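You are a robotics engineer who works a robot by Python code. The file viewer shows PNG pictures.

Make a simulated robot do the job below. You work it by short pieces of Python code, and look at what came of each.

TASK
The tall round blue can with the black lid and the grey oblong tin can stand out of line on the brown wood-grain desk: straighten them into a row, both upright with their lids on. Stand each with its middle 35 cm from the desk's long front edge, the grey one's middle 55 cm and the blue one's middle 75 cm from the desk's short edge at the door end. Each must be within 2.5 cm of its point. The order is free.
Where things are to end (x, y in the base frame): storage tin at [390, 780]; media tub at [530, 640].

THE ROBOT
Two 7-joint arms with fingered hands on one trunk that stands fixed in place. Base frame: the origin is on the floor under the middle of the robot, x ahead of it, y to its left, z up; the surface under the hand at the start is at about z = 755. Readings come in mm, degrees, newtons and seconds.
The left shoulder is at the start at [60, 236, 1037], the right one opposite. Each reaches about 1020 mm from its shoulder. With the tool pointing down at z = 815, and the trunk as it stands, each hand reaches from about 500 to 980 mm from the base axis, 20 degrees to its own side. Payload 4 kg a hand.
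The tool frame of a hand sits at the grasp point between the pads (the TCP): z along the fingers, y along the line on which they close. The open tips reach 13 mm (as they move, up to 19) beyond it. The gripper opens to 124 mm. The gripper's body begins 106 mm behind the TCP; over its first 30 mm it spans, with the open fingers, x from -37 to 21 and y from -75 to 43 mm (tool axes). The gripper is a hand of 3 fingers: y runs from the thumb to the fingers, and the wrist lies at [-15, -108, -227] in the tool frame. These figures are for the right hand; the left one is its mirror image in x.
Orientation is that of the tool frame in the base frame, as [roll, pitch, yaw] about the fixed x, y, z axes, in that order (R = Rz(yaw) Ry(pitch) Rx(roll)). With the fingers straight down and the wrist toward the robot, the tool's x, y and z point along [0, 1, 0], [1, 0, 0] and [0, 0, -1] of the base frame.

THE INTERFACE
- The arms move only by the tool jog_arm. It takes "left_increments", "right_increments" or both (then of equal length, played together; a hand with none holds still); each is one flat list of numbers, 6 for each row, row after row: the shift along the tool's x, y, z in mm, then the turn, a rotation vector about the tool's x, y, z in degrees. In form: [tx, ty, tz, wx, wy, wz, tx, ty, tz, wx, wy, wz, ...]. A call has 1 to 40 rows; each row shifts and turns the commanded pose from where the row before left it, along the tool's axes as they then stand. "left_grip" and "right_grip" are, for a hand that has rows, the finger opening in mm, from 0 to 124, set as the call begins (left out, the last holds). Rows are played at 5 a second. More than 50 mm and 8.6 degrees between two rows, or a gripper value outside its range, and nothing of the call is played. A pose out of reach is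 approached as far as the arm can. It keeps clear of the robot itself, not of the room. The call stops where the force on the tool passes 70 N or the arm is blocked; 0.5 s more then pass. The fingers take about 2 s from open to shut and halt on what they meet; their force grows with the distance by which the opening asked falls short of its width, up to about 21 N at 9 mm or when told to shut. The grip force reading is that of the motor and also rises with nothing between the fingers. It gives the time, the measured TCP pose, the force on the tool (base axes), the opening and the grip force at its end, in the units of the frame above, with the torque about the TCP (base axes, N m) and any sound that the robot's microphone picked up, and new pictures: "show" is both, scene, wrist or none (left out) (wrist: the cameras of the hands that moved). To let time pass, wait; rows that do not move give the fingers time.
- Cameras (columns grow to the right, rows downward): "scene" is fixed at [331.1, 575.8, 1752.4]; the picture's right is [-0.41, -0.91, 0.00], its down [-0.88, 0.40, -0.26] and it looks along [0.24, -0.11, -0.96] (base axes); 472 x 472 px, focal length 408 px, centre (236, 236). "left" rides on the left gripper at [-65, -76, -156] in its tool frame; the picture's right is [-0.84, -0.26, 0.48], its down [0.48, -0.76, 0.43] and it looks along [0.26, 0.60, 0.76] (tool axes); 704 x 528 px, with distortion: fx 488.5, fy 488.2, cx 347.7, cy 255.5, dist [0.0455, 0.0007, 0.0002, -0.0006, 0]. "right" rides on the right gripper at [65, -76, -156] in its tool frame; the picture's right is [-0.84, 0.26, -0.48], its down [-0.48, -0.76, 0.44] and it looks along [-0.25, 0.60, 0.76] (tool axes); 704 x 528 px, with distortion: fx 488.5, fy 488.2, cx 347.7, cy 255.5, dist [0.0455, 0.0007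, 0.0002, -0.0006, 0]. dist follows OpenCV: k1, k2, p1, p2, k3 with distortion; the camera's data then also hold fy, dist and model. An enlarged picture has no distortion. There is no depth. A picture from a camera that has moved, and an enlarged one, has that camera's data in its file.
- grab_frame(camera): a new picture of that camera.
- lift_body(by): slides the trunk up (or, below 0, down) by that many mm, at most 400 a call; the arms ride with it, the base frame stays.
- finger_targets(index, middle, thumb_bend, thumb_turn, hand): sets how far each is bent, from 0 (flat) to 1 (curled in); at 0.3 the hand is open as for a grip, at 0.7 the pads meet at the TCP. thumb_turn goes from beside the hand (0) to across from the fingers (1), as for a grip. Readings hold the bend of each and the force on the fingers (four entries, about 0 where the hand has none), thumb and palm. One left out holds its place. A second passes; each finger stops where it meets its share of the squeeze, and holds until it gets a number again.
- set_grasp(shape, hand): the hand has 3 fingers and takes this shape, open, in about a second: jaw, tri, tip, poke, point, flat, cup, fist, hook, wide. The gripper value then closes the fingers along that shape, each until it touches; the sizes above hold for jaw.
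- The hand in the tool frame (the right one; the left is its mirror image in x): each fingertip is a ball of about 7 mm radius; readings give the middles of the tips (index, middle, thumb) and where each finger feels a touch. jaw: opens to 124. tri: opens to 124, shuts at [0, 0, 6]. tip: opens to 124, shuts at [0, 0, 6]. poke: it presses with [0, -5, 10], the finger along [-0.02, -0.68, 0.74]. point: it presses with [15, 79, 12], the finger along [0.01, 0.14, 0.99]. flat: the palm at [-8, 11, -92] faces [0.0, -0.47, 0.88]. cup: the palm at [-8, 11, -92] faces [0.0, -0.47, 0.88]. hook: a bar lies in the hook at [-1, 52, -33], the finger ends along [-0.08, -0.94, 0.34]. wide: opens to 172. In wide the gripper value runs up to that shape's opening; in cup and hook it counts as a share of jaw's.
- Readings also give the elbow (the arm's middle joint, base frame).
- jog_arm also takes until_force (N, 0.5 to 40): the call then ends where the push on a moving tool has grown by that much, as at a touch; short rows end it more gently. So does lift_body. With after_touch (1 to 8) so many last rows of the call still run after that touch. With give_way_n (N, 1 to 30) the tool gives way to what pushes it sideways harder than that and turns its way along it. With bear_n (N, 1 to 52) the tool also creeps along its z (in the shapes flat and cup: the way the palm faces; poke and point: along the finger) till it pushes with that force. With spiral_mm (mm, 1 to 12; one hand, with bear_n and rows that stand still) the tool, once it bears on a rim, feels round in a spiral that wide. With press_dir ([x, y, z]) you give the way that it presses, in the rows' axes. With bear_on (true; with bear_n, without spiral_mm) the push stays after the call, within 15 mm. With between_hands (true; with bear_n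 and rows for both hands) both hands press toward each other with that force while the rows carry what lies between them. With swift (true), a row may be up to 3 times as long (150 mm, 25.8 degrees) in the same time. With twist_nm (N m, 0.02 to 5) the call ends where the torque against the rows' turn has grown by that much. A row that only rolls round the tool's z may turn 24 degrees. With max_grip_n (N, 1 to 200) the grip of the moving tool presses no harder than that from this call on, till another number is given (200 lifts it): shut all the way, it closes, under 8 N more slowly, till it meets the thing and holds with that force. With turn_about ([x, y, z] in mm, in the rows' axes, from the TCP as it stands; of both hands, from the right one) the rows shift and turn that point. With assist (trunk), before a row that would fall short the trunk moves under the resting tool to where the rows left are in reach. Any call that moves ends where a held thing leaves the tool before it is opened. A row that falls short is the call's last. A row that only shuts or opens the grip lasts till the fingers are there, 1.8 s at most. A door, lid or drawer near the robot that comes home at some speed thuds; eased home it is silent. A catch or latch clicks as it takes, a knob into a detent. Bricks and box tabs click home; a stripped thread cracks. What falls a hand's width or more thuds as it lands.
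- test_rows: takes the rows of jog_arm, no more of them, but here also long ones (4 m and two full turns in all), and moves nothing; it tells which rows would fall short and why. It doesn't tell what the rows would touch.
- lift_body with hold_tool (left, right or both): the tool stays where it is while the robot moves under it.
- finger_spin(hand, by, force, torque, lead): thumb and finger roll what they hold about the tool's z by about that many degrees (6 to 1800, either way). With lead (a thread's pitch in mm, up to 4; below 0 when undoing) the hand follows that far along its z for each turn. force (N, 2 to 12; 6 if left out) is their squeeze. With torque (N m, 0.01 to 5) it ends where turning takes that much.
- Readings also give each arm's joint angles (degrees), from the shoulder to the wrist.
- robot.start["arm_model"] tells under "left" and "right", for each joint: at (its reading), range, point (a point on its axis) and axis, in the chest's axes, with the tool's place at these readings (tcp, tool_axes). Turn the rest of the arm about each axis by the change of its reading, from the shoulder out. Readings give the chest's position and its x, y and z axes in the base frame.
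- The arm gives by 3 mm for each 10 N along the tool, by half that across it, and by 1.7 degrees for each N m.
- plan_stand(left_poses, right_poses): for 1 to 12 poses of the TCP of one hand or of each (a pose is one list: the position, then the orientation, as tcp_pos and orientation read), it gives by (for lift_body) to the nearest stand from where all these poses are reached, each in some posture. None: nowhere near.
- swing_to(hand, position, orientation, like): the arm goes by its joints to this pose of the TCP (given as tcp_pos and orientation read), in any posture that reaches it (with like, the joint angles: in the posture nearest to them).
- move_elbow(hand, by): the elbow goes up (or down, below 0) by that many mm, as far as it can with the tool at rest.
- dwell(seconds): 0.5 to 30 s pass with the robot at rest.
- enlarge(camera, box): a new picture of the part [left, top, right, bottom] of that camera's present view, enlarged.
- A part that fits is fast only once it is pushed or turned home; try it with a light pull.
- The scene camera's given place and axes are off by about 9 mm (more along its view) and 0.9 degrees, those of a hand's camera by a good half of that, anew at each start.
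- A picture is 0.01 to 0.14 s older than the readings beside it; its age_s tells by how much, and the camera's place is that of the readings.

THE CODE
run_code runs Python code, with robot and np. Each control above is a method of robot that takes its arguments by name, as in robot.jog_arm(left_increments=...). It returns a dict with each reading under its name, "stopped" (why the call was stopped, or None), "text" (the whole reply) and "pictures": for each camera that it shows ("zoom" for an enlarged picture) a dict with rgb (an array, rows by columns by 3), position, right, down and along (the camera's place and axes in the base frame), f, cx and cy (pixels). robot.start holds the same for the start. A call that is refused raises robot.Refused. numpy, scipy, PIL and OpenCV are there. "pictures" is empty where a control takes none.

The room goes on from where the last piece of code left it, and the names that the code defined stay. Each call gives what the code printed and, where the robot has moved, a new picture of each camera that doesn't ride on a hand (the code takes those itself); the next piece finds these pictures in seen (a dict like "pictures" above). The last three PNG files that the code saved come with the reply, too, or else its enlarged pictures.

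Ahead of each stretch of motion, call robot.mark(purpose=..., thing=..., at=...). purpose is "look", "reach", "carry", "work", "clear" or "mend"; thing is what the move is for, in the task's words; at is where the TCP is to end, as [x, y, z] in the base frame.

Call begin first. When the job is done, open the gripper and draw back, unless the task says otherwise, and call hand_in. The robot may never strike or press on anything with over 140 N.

Request:
begin()

```text
The code runs in /workdir/runs/start0.
t: 0.0
left_tcp_pos: [473.4, 501.6, 1068.5]
left_orientation: [-179.9, 0.1, 90.0]
left_contact_force: [0.3, 0.6, 0.6]
left_ft_torque: [-0.02, 0.0, -0.02]
left_gripper_width: 123.5
left_grip_force: 0.1
left_shape: jaw
left_bend: [0.3, 0.3, 0.3, 0.98]
left_finger forces: [0.0, 0.0, 0.0, 0.1, 0.0, 0.0]
left_fingertips: [[-8.1, 68.7, 3.6], [9.0, 69.2, 5.4], [-0.8, -68.1, 2.0]]
left_joint angles: [23.0, -8.2, -5.8, 113.3, 4.0, 33.6, -38.4]
left_elbow: [41.9, 369.5, 1414.0]
right_tcp_pos: [632.7, 102.7, 1010.7]
right_orientation: [-179.9, 0.1, 90.0]
right_contact_force: [-0.1, -0.6, -0.3]
right_ft_torque: [-0.01, 0.0, -0.01]
right_gripper_width: 123.8
right_grip_force: 0.0
right_shape: jaw
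right_bend: [0.3, 0.3, 0.3, 0.98]
right_finger forces: [0.0, 0.0, 0.1, 0.0, 0.0, 0.1]
right_fingertips: [[8.0, 69.4, 4.4], [-8.9, 68.6, 5.0], [0.0, -69.6, 1.3]]
right_joint angles: [-38.6, 39.2, 0.2, 89.9, -56.4, 45.3, 71.4]
right_elbow: [282.0, -168.4, 1358.9]
trunk travel left (down, up): [-400.0, 190.0]
chest position: [1.4, 1.7, 1036.0]
chest axes: [[1.0, 0.0002, -0.0015], [-0.0002, 1.0, -0.0012], [0.0015, 0.0012, 1.0]]
at 0 s; pictures: scene
```

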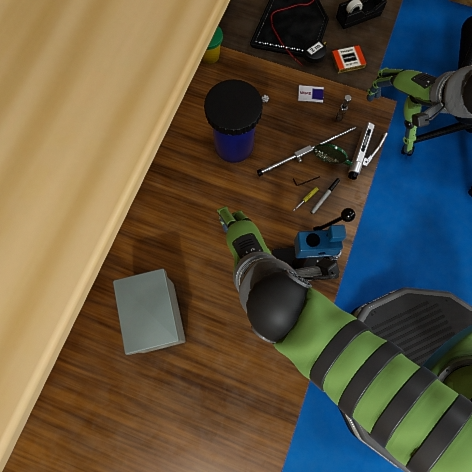

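```python
from PIL import Image
import json
print({k:v for k,v in robot.start.items() if k not in ('pictures','text')})
s=robot.start['pictures']['scene']
print({k:v for k,v in s.items() if k!='rgb'})
Image.fromarray(s['rgb']).resize((1416,1416),Image.LANCZOS).save('scene0.png')
for c in ('left','right'):
    r=robot.grab_frame(camera=c)
    p=r['pictures'][c]
    print({k:v for k,v in p.items() if k!='rgb'})
    Image.fromarray(p['rgb']).save(c+'0.png')
    globals()['pic_'+c+'0']=p
```

```text
{'stopped': None, 't': 0.0, 'left_tcp_pos': [473.4, 501.6, 1068.5], 'left_orientation': [-179.9, 0.1, 90.0], 'left_contact_force': [0.3, 0.6, 0.6], 'left_ft_torque': [-0.02, 0.0, -0.02], 'left_gripper_width': 123.5, 'left_grip_force': 0.1, 'left_shape': 'jaw', 'left_bend': [0.3, 0.3, 0.3, 0.98], 'left_finger forces': [0.0, 0.0, 0.0, 0.1, 0.0, 0.0], 'left_fingertips': [[-8.1, 68.7, 3.6], [9.0, 69.2, 5.4], [-0.8, -68.1, 2.0]], 'left_joint angles': [23.0, -8.2, -5.8, 113.3, 4.0, 33.6, -38.4], 'left_elbow': [41.9, 369.5, 1414.0], 'right_tcp_pos': [632.7, 102.7, 1010.7], 'right_orientation': [-179.9, 0.1, 90.0], 'right_contact_force': [-0.1, -0.6, -0.3], 'right_ft_torque': [-0.01, 0.0, -0.01], 'right_gripper_width': 123.8, 'right_grip_force': 0.0, 'right_shape': 'jaw', 'right_bend': [0.3, 0.3, 0.3, 0.98], 'right_finger forces': [0.0, 0.0, 0.1, 0.0, 0.0, 0.1], 'right_fingertips': [[8.0, 69.4, 4.4], [-8.9, 68.6, 5.0], [0.0, -69.6, 1.3]], 'right_joint angles': [-38.6, 39.2, 0.2, 89.9, -56.4, 45.3, 71.4], 'right_elbow': [282.0, -168.4, 1358.9], 'trunk travel left (down, up)': [-400.0, 190.0], 'chest position': [1.4, 1.7, 1036.0], 'chest axes': [[1.0, 0.0002, -0.0015], [-0.0002, 1.0, -0.0012], [0.0015, 0.0012, 1.0]], 'arm_model': {'left': {'at': [23.05, -8.22, -5.8, 113.3, 4.05, 33.63, -38.41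], 'range': [[-129.0, 129.0], [-84.0, 118.0], [-147.0, 147.0], [2.0, 147.0], [-164.0, 164.0], [-115.0, 115.0], [-172.0, 172.0]], 'point': [[58.7, 175.5, -161.1], [58.5, 234.3, 0.7], [42.6, 268.4, 113.9], [39.6, 367.5, 376.9], [149.1, 426.5, 362.9], [363.4, 513.6, 261.5], [405.7, 513.6, 205.7]], 'axis': [[-0.0014, 0.3418, 0.9398], [-0.3911, 0.8648, -0.3151], [0.133, -0.2857, -0.9491], [-0.4811, 0.8186, -0.3138], [-0.8485, -0.3447, 0.4016], [-0.4955, 0.7841, -0.3737], [-0.6034, -0.0012, 0.7975]], 'slides': [False, False, False, False, False, False, False], 'tcp': [471.5, 498.8, 34.9], 'tool_axes': [[-0.0001, 1.0, 0.0015], [1.0, 0.0001, 0.0019], [0.0019, 0.0015, -1.0]]}, 'right': {'at': [-38.57, 39.2, 0.2, 89.87, -56.4, 45.26, 71.37], 'range': [[-129.0, 129.0], [-84.0, 118.0], [-147.0, 147.0], [2.0, 147.0], [-164.0, 164.0], [-115.0, 115.0], [-172.0, 172.0]], 'point': [[58.7, -177.6, -161.5], [58.5, -236.8, 0.1], [117.2, -224.5, 103.1], [278.1, -169.3, 326.9], [369.4, -85.2, 310.5], [522.3, 85.0, 203.6], [564.6, 85.1, 147.8]], 'axis': [[0.0014, 0.344, -0.939], [-0.6239, 0.7341, 0.268], [0.4928, 0.1034, 0.864], [-0.626, 0.7318, 0.2695], [0.6055, 0.6739, -0.4234], [-0.7557, 0.3201, -0.5713], [0.6034, 0.0013, -0.7975]], 'slides': [False, False, False, False, False, False, False], 'tcp': [630.3, 100.5, -22.9], 'tool_axes': [[-0.0003, 1.0, 0.0014], [1.0, 0.0003, 0.002], [0.002, 0.0014, -1.0]]}}}
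{'position': array([ 331.1,  575.8, 1752.4]), 'right': array([-0.4114, -0.9115,  0.    ]), 'down': array([-0.8795,  0.3969, -0.2626]), 'along': array([ 0.2394, -0.108 , -0.9649]), 'f': 408.0, 'cx': 236.0, 'cy': 236.0, 'age_s': 0.112}
{'position': array([ 399.6,  438.1, 1225.5]), 'right': array([-0.255 , -0.8375, -0.4833]), 'down': array([-0.761 ,  0.4822, -0.434 ]), 'along': array([ 0.5965,  0.2571, -0.7603]), 'f': 488.5, 'cx': 347.7, 'cy': 255.5, 'fy': 488.2, 'dist': array([ 0.0455,  0.0007,  0.0002, -0.0006,  0.    ]), 'model': 'radial', 'age_s': 0.052}
{'position': array([ 558.6,  168.2, 1167.6]), 'right': array([ 0.2587, -0.837 ,  0.4823]), 'down': array([-0.7608, -0.4842, -0.4322]), 'along': array([ 0.5952, -0.2551, -0.762 ]), 'f': 488.5, 'cx': 347.7, 'cy': 255.5, 'fy': 488.2, 'dist': array([ 0.0455,  0.0007,  0.0002, -0.0006,  0.    ]), 'model': 'radial', 'age_s': 0.027}
at 0 s; pictures: scene0.png, left0.png, right0.png
```

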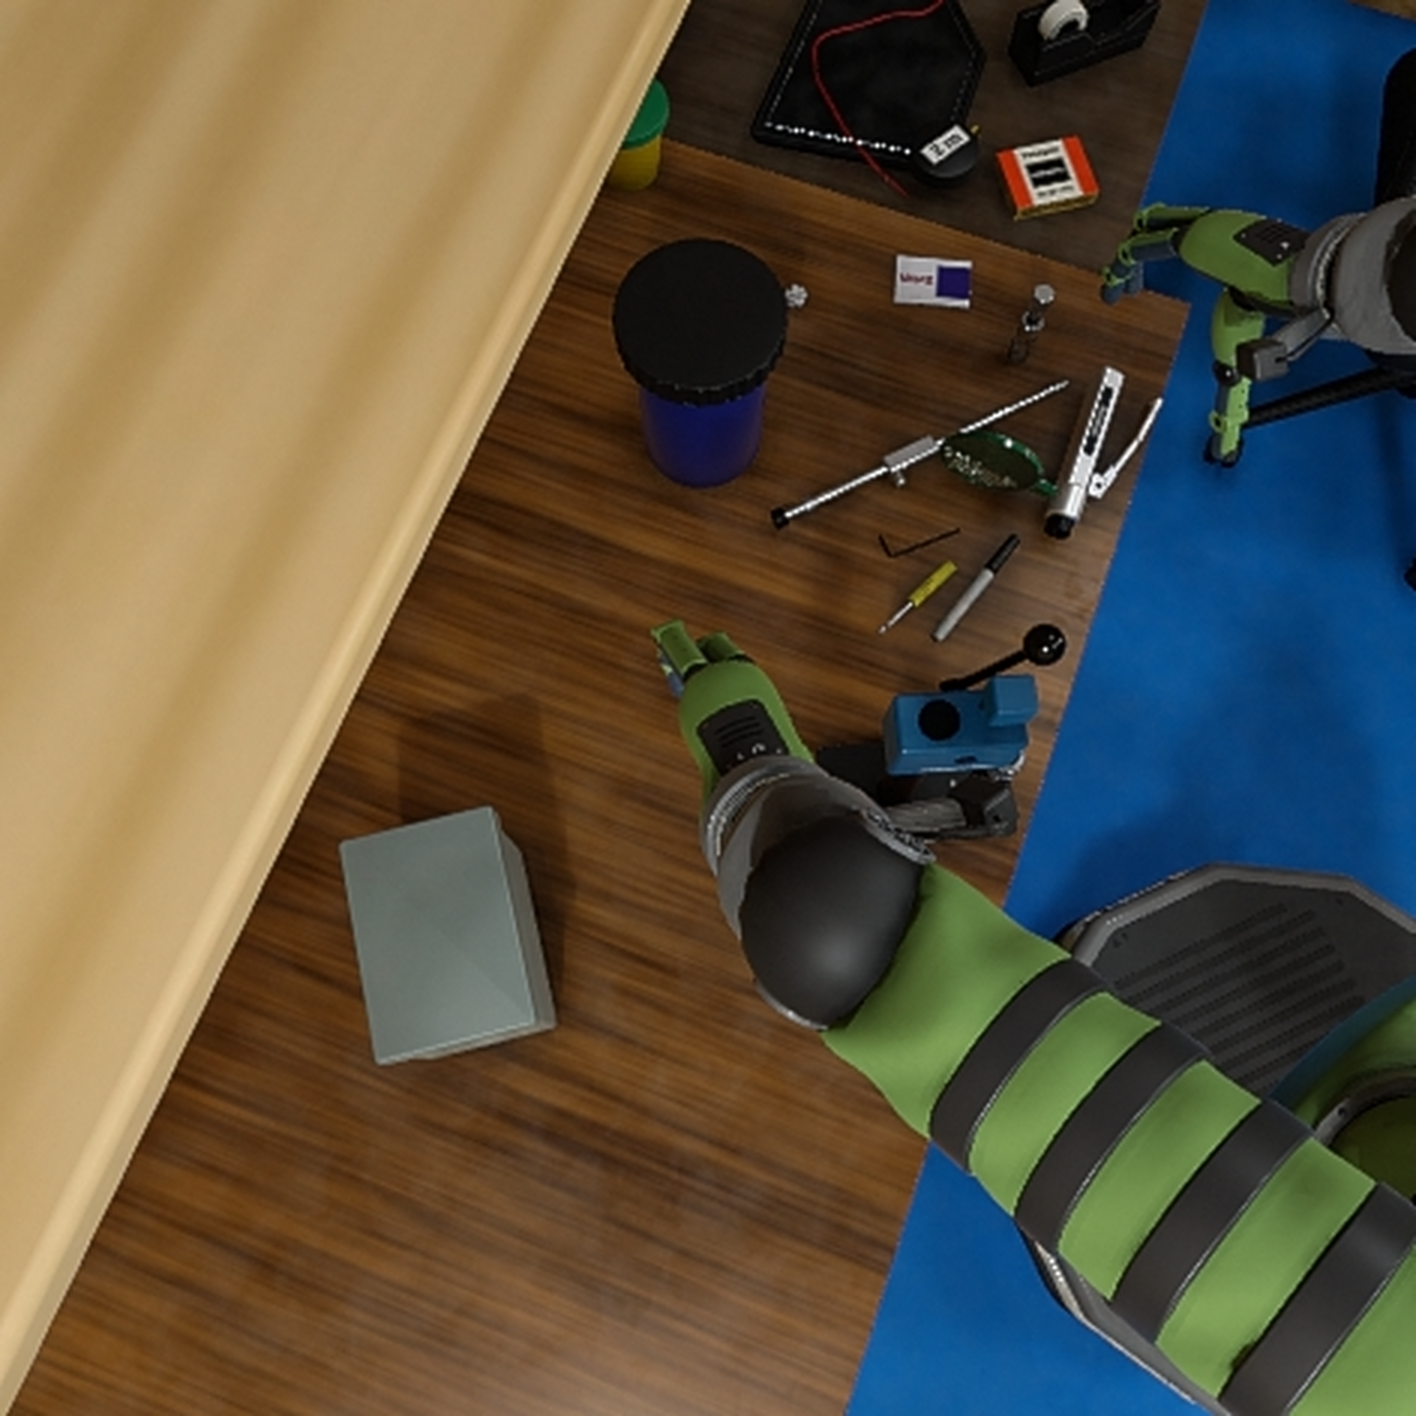

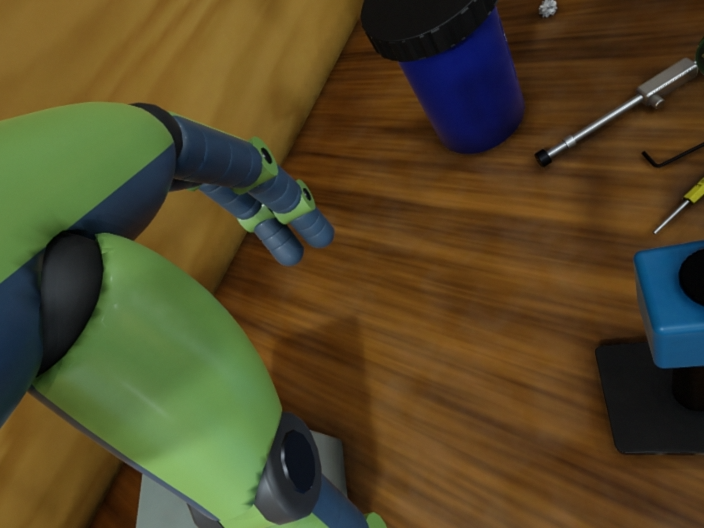

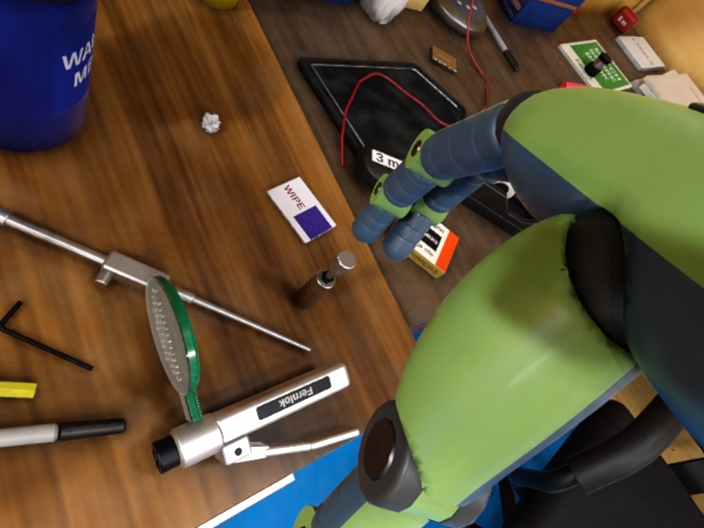

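```python
import cv2
def ray(p,u,v):
    if 'dist' in p and p.get('dist') is not None:
        K=np.array([[p['f'],0,p['cx']],[0,p.get('fy',p['f']),p['cy']],[0,0,1]])
        x,y=cv2.undistortPoints(np.array([[[u,v]]],float),K,np.array(p['dist'],float))[0,0]
    else:
        x=(u-p['cx'])/p['f'];y=(v-p['cy'])/p.get('fy',p['f'])
    d=np.array(p['along'])+x*np.array(p['right'])+y*np.array(p['down'])
    return np.array(p['position'],float),d/np.linalg.norm(d)
def onz(p,u,v,z):
    o,d=ray(p,u,v);return o+d*(z-o[2])/d[2]
def proj(p,X):
    X=np.atleast_2d(np.array(X,float))-np.array(p['position'])
    c=np.stack([X@np.array(p['right']),X@np.array(p['down']),X@np.array(p['along'])],1)
    x=c[:,0]/c[:,2];y=c[:,1]/c[:,2]
    if p.get('dist') is not None:
        k1,k2,p1,p2,k3=p['dist'];r2=x*x+y*y;g=1+k1*r2+k2*r2**2
        x,y=x*g+2*p1*x*y+p2*(r2+2*x*x),y*g+p1*(r2+2*y*y)+2*p2*x*y
    return np.stack([p['cx']+p['f']*x,p['cy']+p.get('fy',p['f'])*y],1)
def tri(obs):
    A=np.zeros((3,3));b=np.zeros(3)
    for p,u,v in obs:
        o,d=ray(p,u,v);M=np.eye(3)-np.outer(d,d);A+=M;b+=M@o
    X=np.linalg.solve(A,b)
    return X,[np.linalg.norm(np.cross(X-ray(p,u,v)[0],ray(p,u,v)[1])) for p,u,v in obs]
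S0=s
zb=robot.enlarge(camera='scene',box=[185,70,285,170])['pictures']['zoom']
zg=robot.enlarge(camera='scene',box=[100,260,200,360])['pictures']['zoom']
print({k:v for k,v in zb.items() if k!='rgb'},zb['rgb'].shape)
Image.fromarray(zb['rgb']).save('zb.png');Image.fromarray(zg['rgb']).save('zg.png')
for n,(u,v) in dict(corner=(1190/3,303/3),fe1=(1005/3,900/3),fe2=(845/3,1410/3),se=(665/3,142/3),wall1=(690/3,0),wall2=(0,1400/3)).items():
    print(n,onz(s,u,v,755))
im=Image.fromarray(s['rgb']).resize((1416,1416),Image.LANCZOS)
from PIL import ImageDraw
d=ImageDraw.Draw(im)
for X in ([390,780,755],[530,640,755]):
    u,v=proj(s,X)[0]*3;d.ellipse([u-8,v-8,u+8,v+8],fill='red')
im.save('sc.png')
```

```text
{'position': array([ 331.1,  575.8, 1752.4]), 'right': array([-0.4114, -0.9115,  0.    ]), 'down': array([-0.8795,  0.3969, -0.2626]), 'along': array([ 0.2394, -0.108 , -0.9649]), 'f': 1925.7, 'cx': 240.7, 'cy': 783.5, 'age_s': 0.112} (472, 472, 3)
corner [ 749.60035482 -103.81853487  755.        ]
fe1 [332.70026963 311.19203894 755.        ]
fe2 [ 52.96901543 591.54668556 755.        ]
se [1112.19839222  268.92748235  755.        ]
wall1 [1256.33480291  178.09940296  755.        ]
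wall2 [ 313.30227169 1152.39334925  755.        ]
at 0 s; pictures: zb.png, zg.png, sc.png
```

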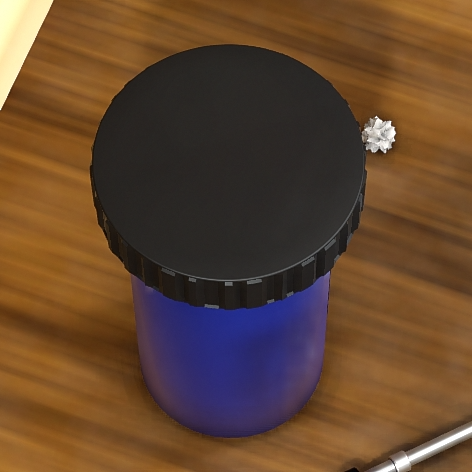

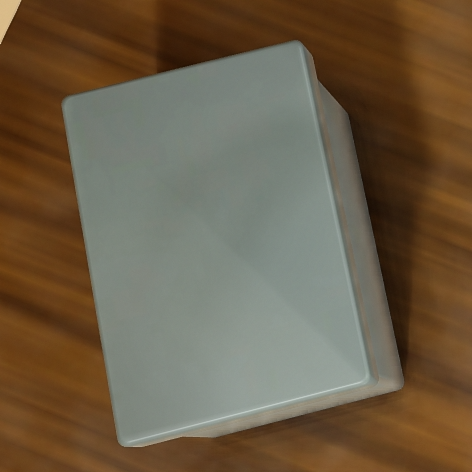

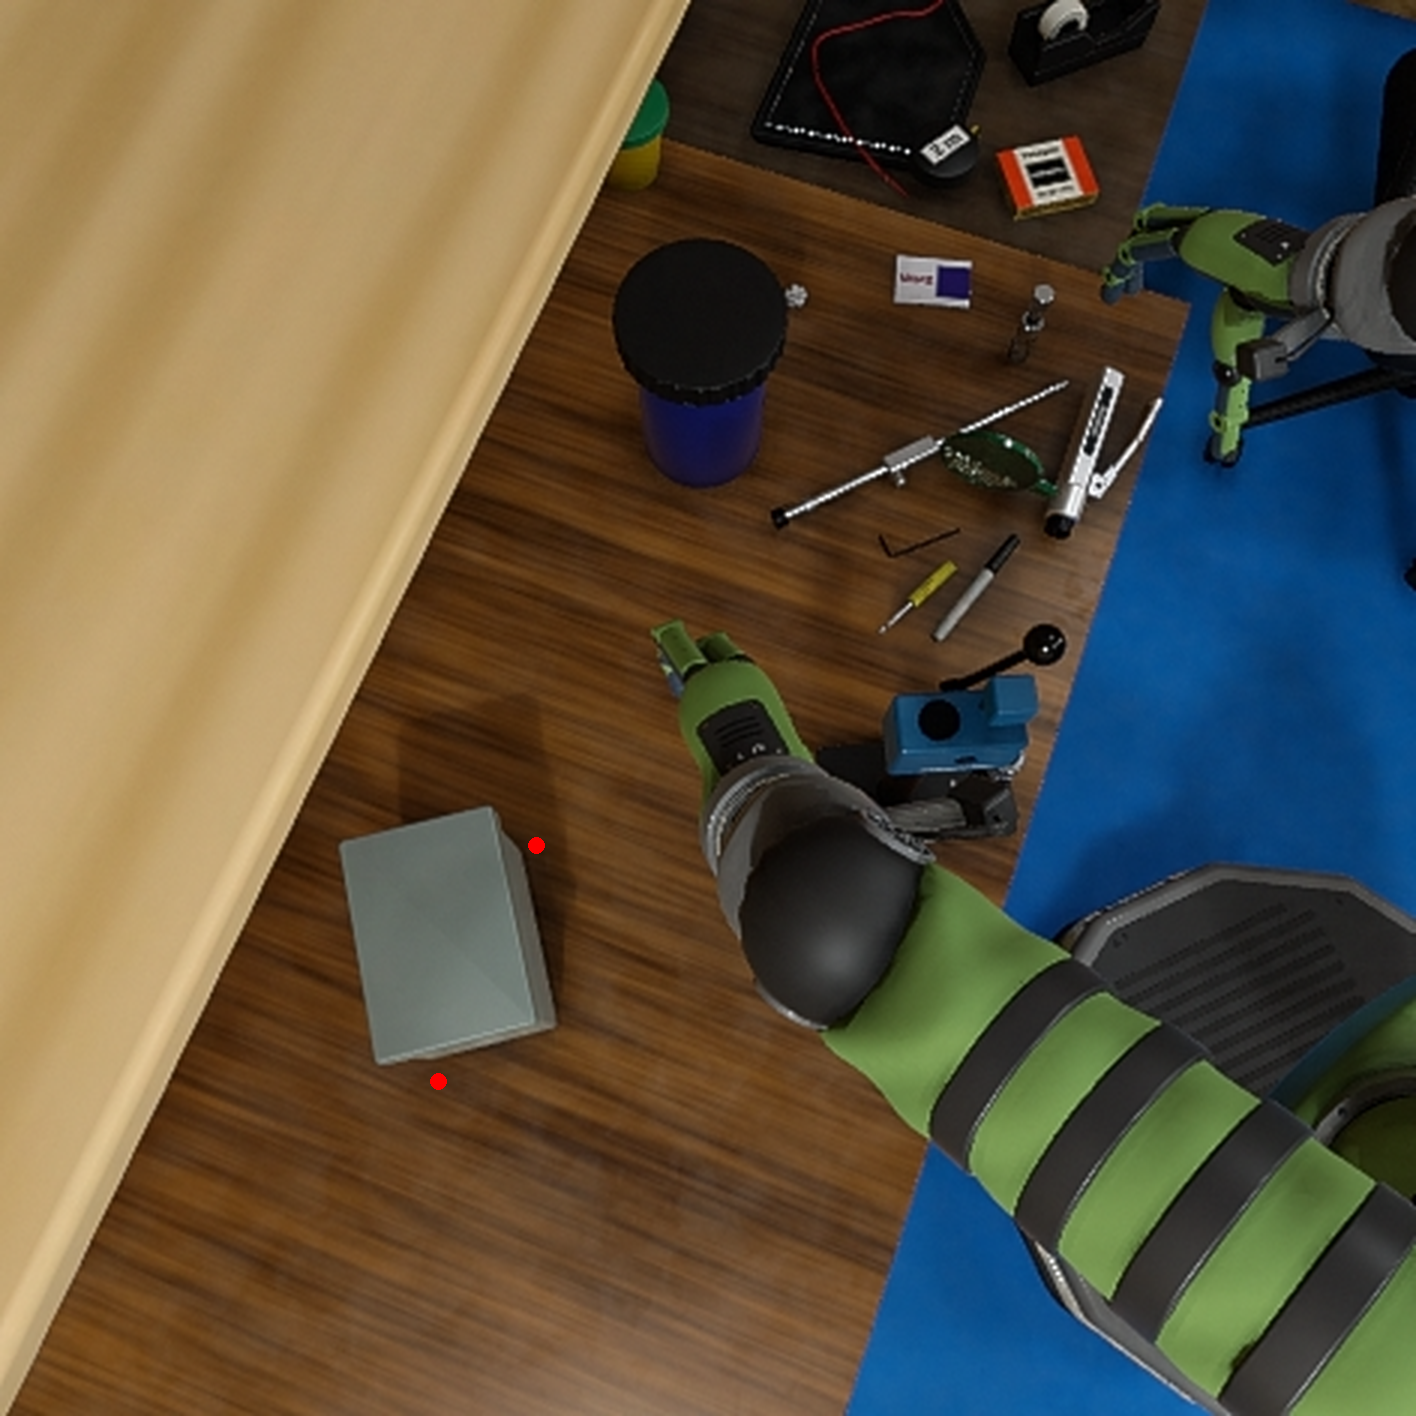

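```python
L0=pic_left0;R0=pic_right0
for uv in [(362,20),(280,165),(215,292),(85,525),(120,468)]:
    X=onz(L0,*uv,755);print(uv,X,(X[0]+X[1]-645)/2**.5)
def plane(p,a,b):
    o,d1=ray(p,*a);_,d2=ray(p,*b);n=np.cross(d1,d2);n/=np.linalg.norm(n);return n,n@o
n1,c1=plane(S0,(230,0),(0,467));n2,c2=plane(L0,(362,20),(85,525))
dd=np.cross(n1,n2);dd/=np.linalg.norm(dd);print(dd)
for x in (400,600,900):
    print(np.linalg.solve(np.array([n1,n2,[1,0,0]]),[c1,c2,x]))
# landmarks
print('ball',tri([(S0,796/3,295/3),(L0,548,8),(R0,211,123)]))
print('ball LR',tri([(L0,548,8),(R0,211,123)]))
print('rod end',tri([(S0,779/3,518/3),(L0,543,157)]))
print('hexkey corner',tri([(S0,891/3,555/3),(L0,657,165),(R0,1,327)]))
print('screwdriver tip',tri([(S0,880/3,632/3),(L0,655,233)]))
z=robot.enlarge(camera='left',box=[0,0,528,528])['pictures']['zoom']
Image.fromarray(z['rgb']).save('zl.png')
z=robot.enlarge(camera='scene',box=[160,0,280,120])['pictures']['zoom']
Image.fromarray(z['rgb']).save('zs.png')
```

```text
(362, 20) [1189.82117301  440.12832822  755.        ] 696.4644714456758
(280, 165) [992.25568715 655.74665314 755.        ] 709.2297563669912
(215, 292) [832.39651931 807.45066068 755.        ] 703.4631872158765
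(85, 525) [ 603.45626521 1044.61533327  755.        ] 709.278729306078
(120, 468) [651.51537335 987.46417737 755.        ] 702.8496806737996
[ 0.69537606 -0.71864532  0.00102439]
[400.         971.14401298 918.16579363]
[600.         764.45144423 918.46042172]
[900.         454.41259111 918.90236386]
ball (array([911.24029924, 233.51404409, 780.86224369]), [np.float64(16.070849700182606), np.float64(16.54830275031162), np.float64(13.875244250229612)])
ball LR (array([961.750197  , 228.89676847, 743.24409093]), [np.float64(5.049618356190596), np.float64(5.049618356190711)])
rod end (array([667.21855655, 365.26678114, 868.91772543]), [np.float64(2.1172136473766234), np.float64(2.117213647376556)])
hexkey corner (array([659.69993246, 263.67053409, 757.38111115]), [np.float64(20.65794061034188), np.float64(15.406974671194998), np.float64(9.105073408201148)])
screwdriver tip (array([536.73920174, 352.42147753, 925.32933393]), [np.float64(3.8091229185603237), np.float64(3.809122918560305)])
at 0 s; pictures: zl.png, zs.png
```

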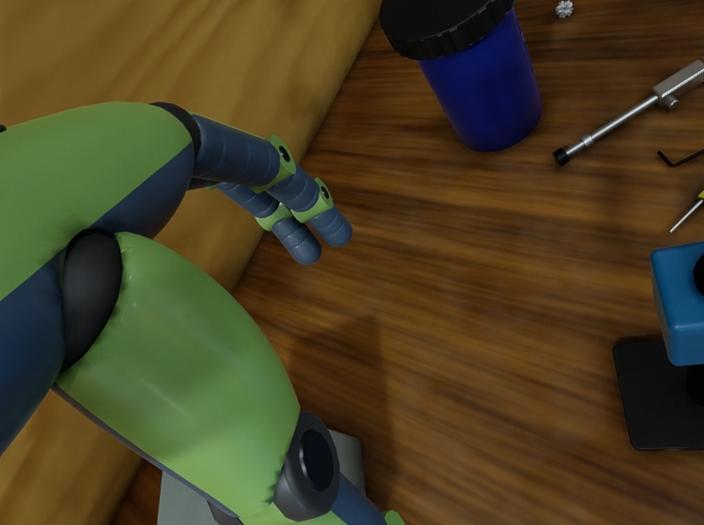

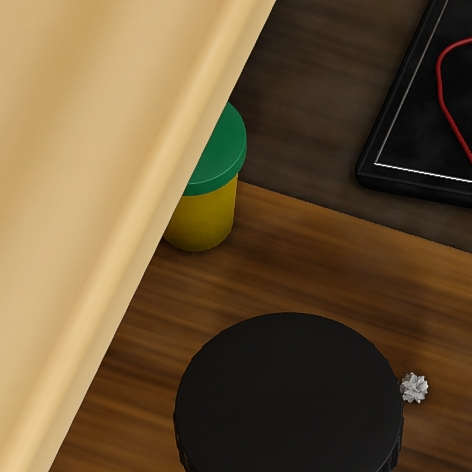

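```python
z=robot.enlarge(camera='right',box=[464,0,704,180])['pictures']['zoom']
Image.fromarray(z['rgb']).save('a.png')
zr1=robot.enlarge(camera='right',box=[0,0,400,300])['pictures']['zoom']
Image.fromarray(zr1['rgb']).save('b.png')
zl2=robot.enlarge(camera='left',box=[0,0,400,300])['pictures']['zoom']
Image.fromarray(np.clip(zl2['rgb']*1.5,0,255).astype('uint8')).save('c.png')
print(proj(R0,[[900,454,918],[1200,144,918],[1500,-166,918],[2000,-683,918]]))
print(proj(R0,[[1200,440,755],[2000,-360,755],[2500,-860,755]]))
```

```text
[[ -96.10271591 -218.41051265]
 [ 404.22392716  -61.3850943 ]
 [ 588.43539806  -11.26346781]
 [ 733.16227729   25.25711975]]
[[138.15841089 -98.73820868]
 [582.65887347   2.84033745]
 [685.4296273   23.18354595]]
at 0 s; pictures: a.png, b.png, c.png
```

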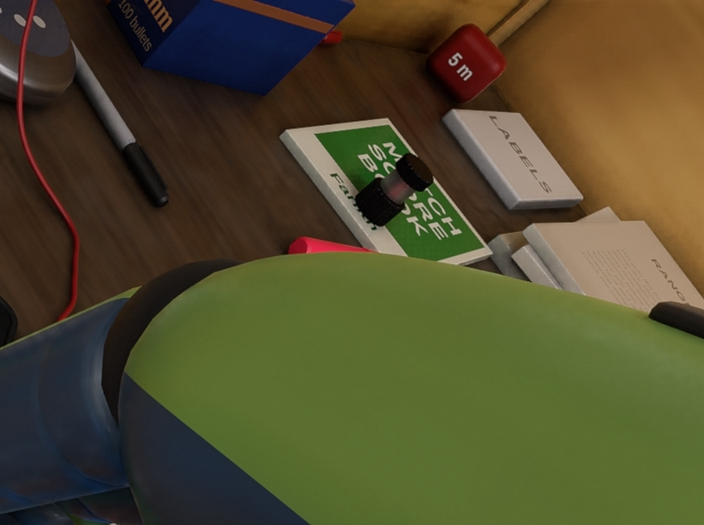

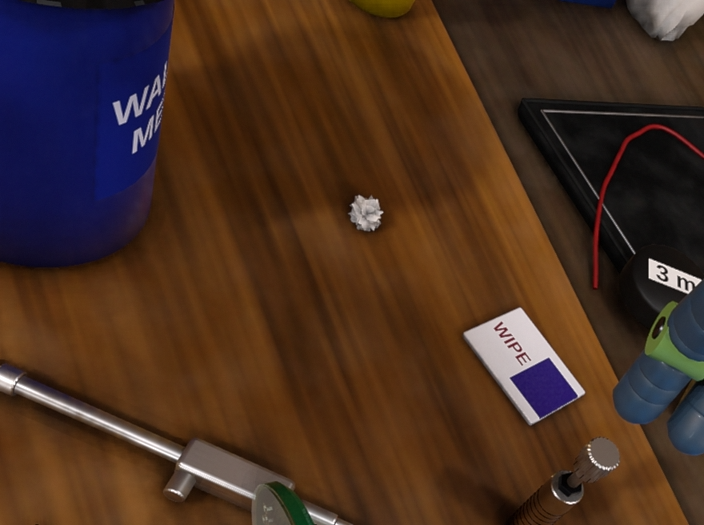

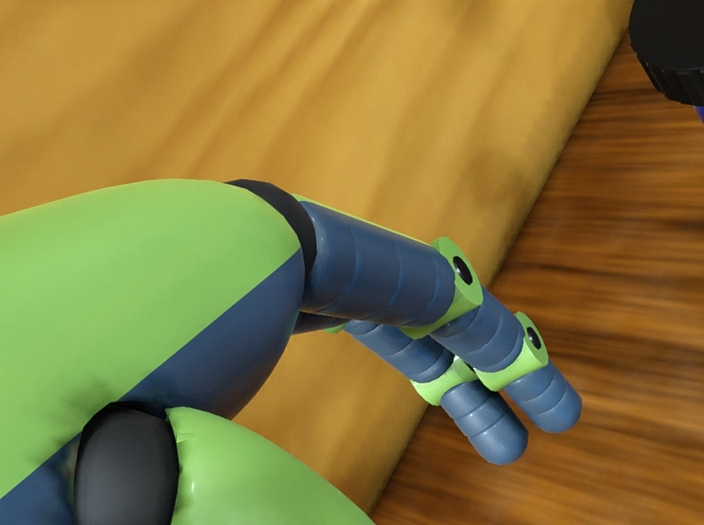

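```python
def Z(cam,box,name=None,scale=2,gain=1.0):
    z=robot.enlarge(camera=cam,box=box)['pictures']['zoom']
    if name:
        im=Image.fromarray(np.clip(z['rgb']*gain,0,255).astype('uint8'))
        im.resize((im.width*scale,im.height*scale),Image.LANCZOS).save(name)
    return z
zs1=Z('scene',[250,70,400,220],'a.png',2)
zs2=Z('scene',[350,50,440,170],'b.png',2,1.3)
zs3=Z('scene',[200,190,360,300],'c.png',2,1.3)
for z in (zs1,zs2,zs3):print(z['rgb'].shape,z['f'],z['cx'],z['cy'])
```

```text
(472, 472, 3) 1283.8 -44.1 522.3
(472, 472, 3) 1604.7 -389.4 731.6
(472, 472, 3) 1203.5 106.2 209.4
at 0 s; pictures: a.png, b.png, c.png
```

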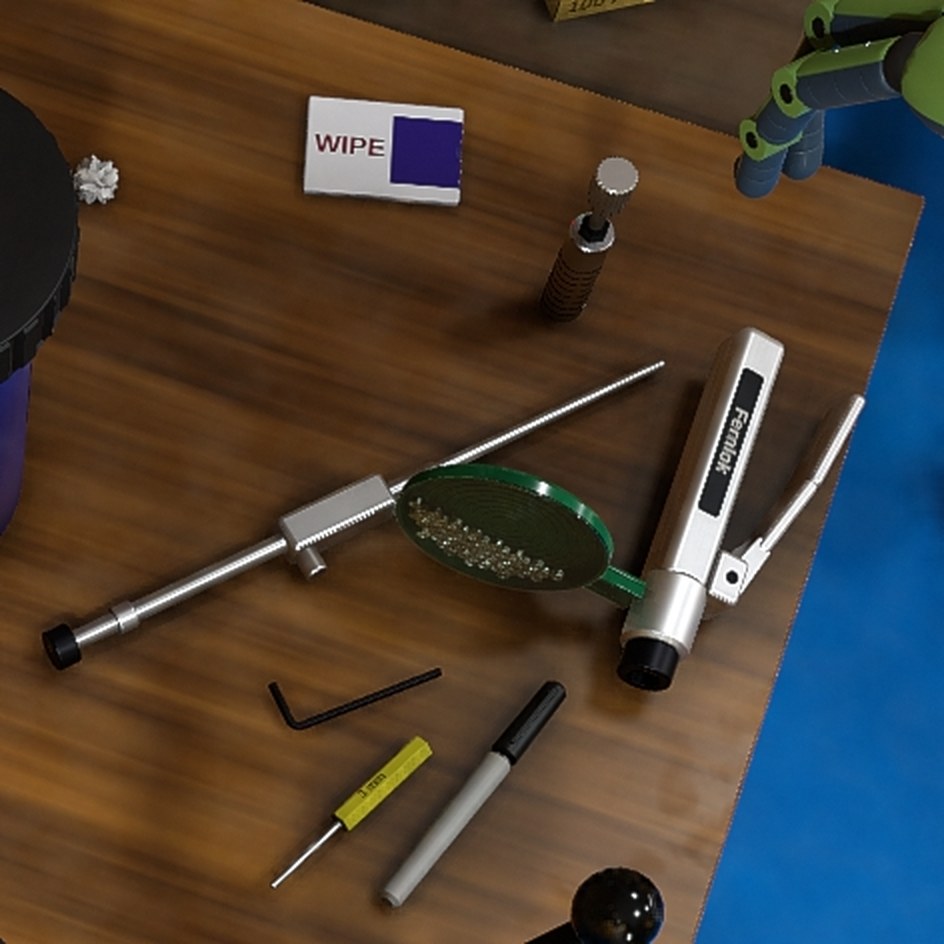

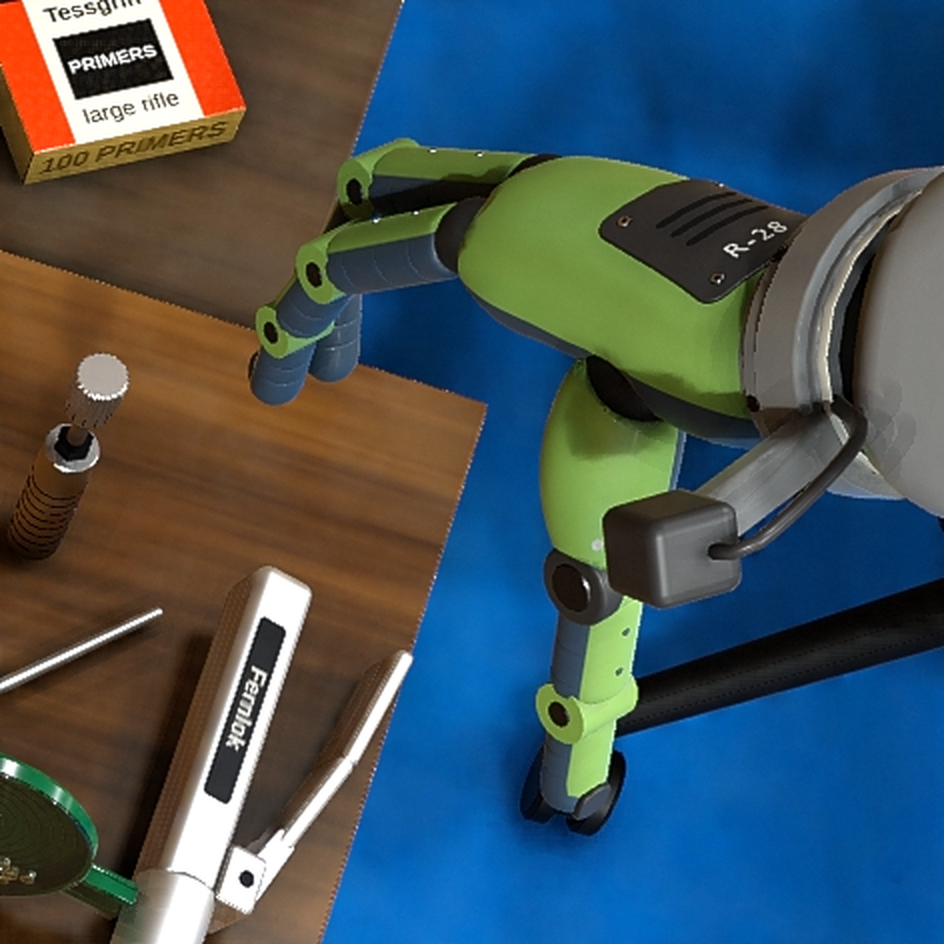

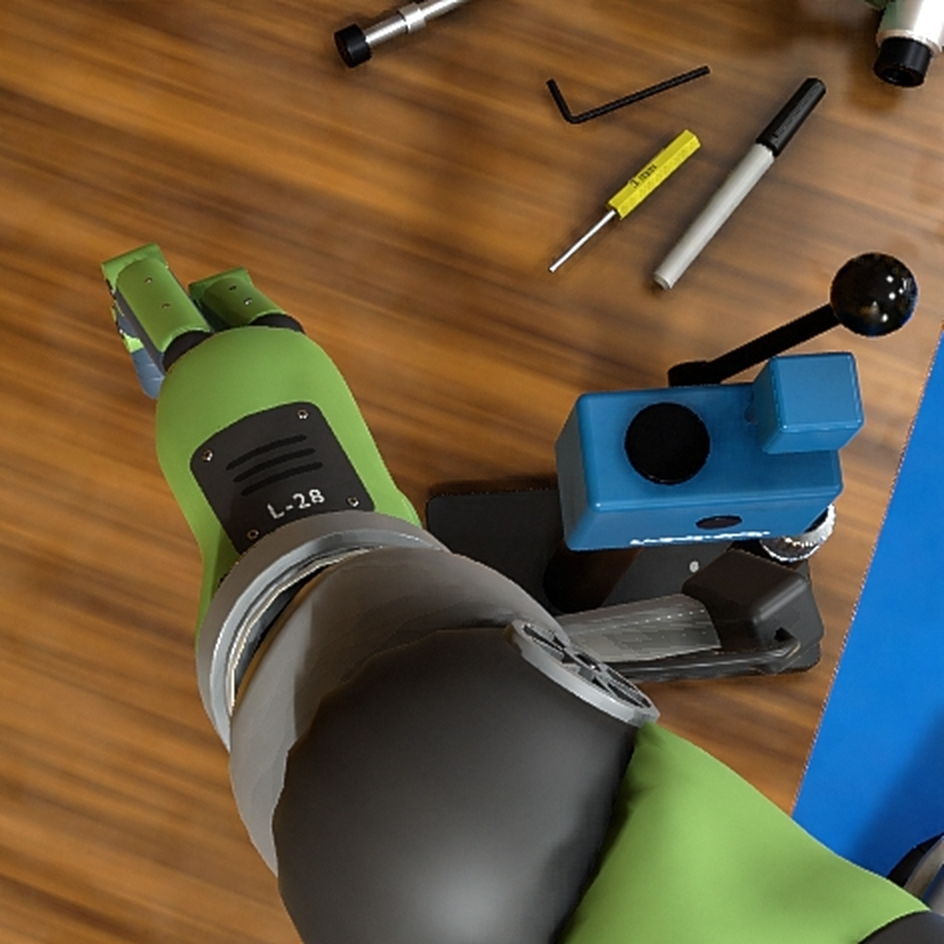

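```python
zl3=Z('left',[344,0,704,270],'a.png',2,1.4)
zr2=Z('right',[0,150,440,480],'b.png',2,1.2)
zl4=Z('left',[100,300,404,528],'c.png',2,1.4)
for z in (zl3,zr2,zl4):print(z['rgb'].shape,z['f'],z['cx'],z['cy'],z.get('dist'))
```

```text
(525, 704, 3) 959.4 13.2 496.1 None
(525, 704, 3) 782.8 550.1 168.5 None
(525, 704, 3) 1140.1 571.7 -102.6 None
at 0 s; pictures: a.png, b.png, c.png
```

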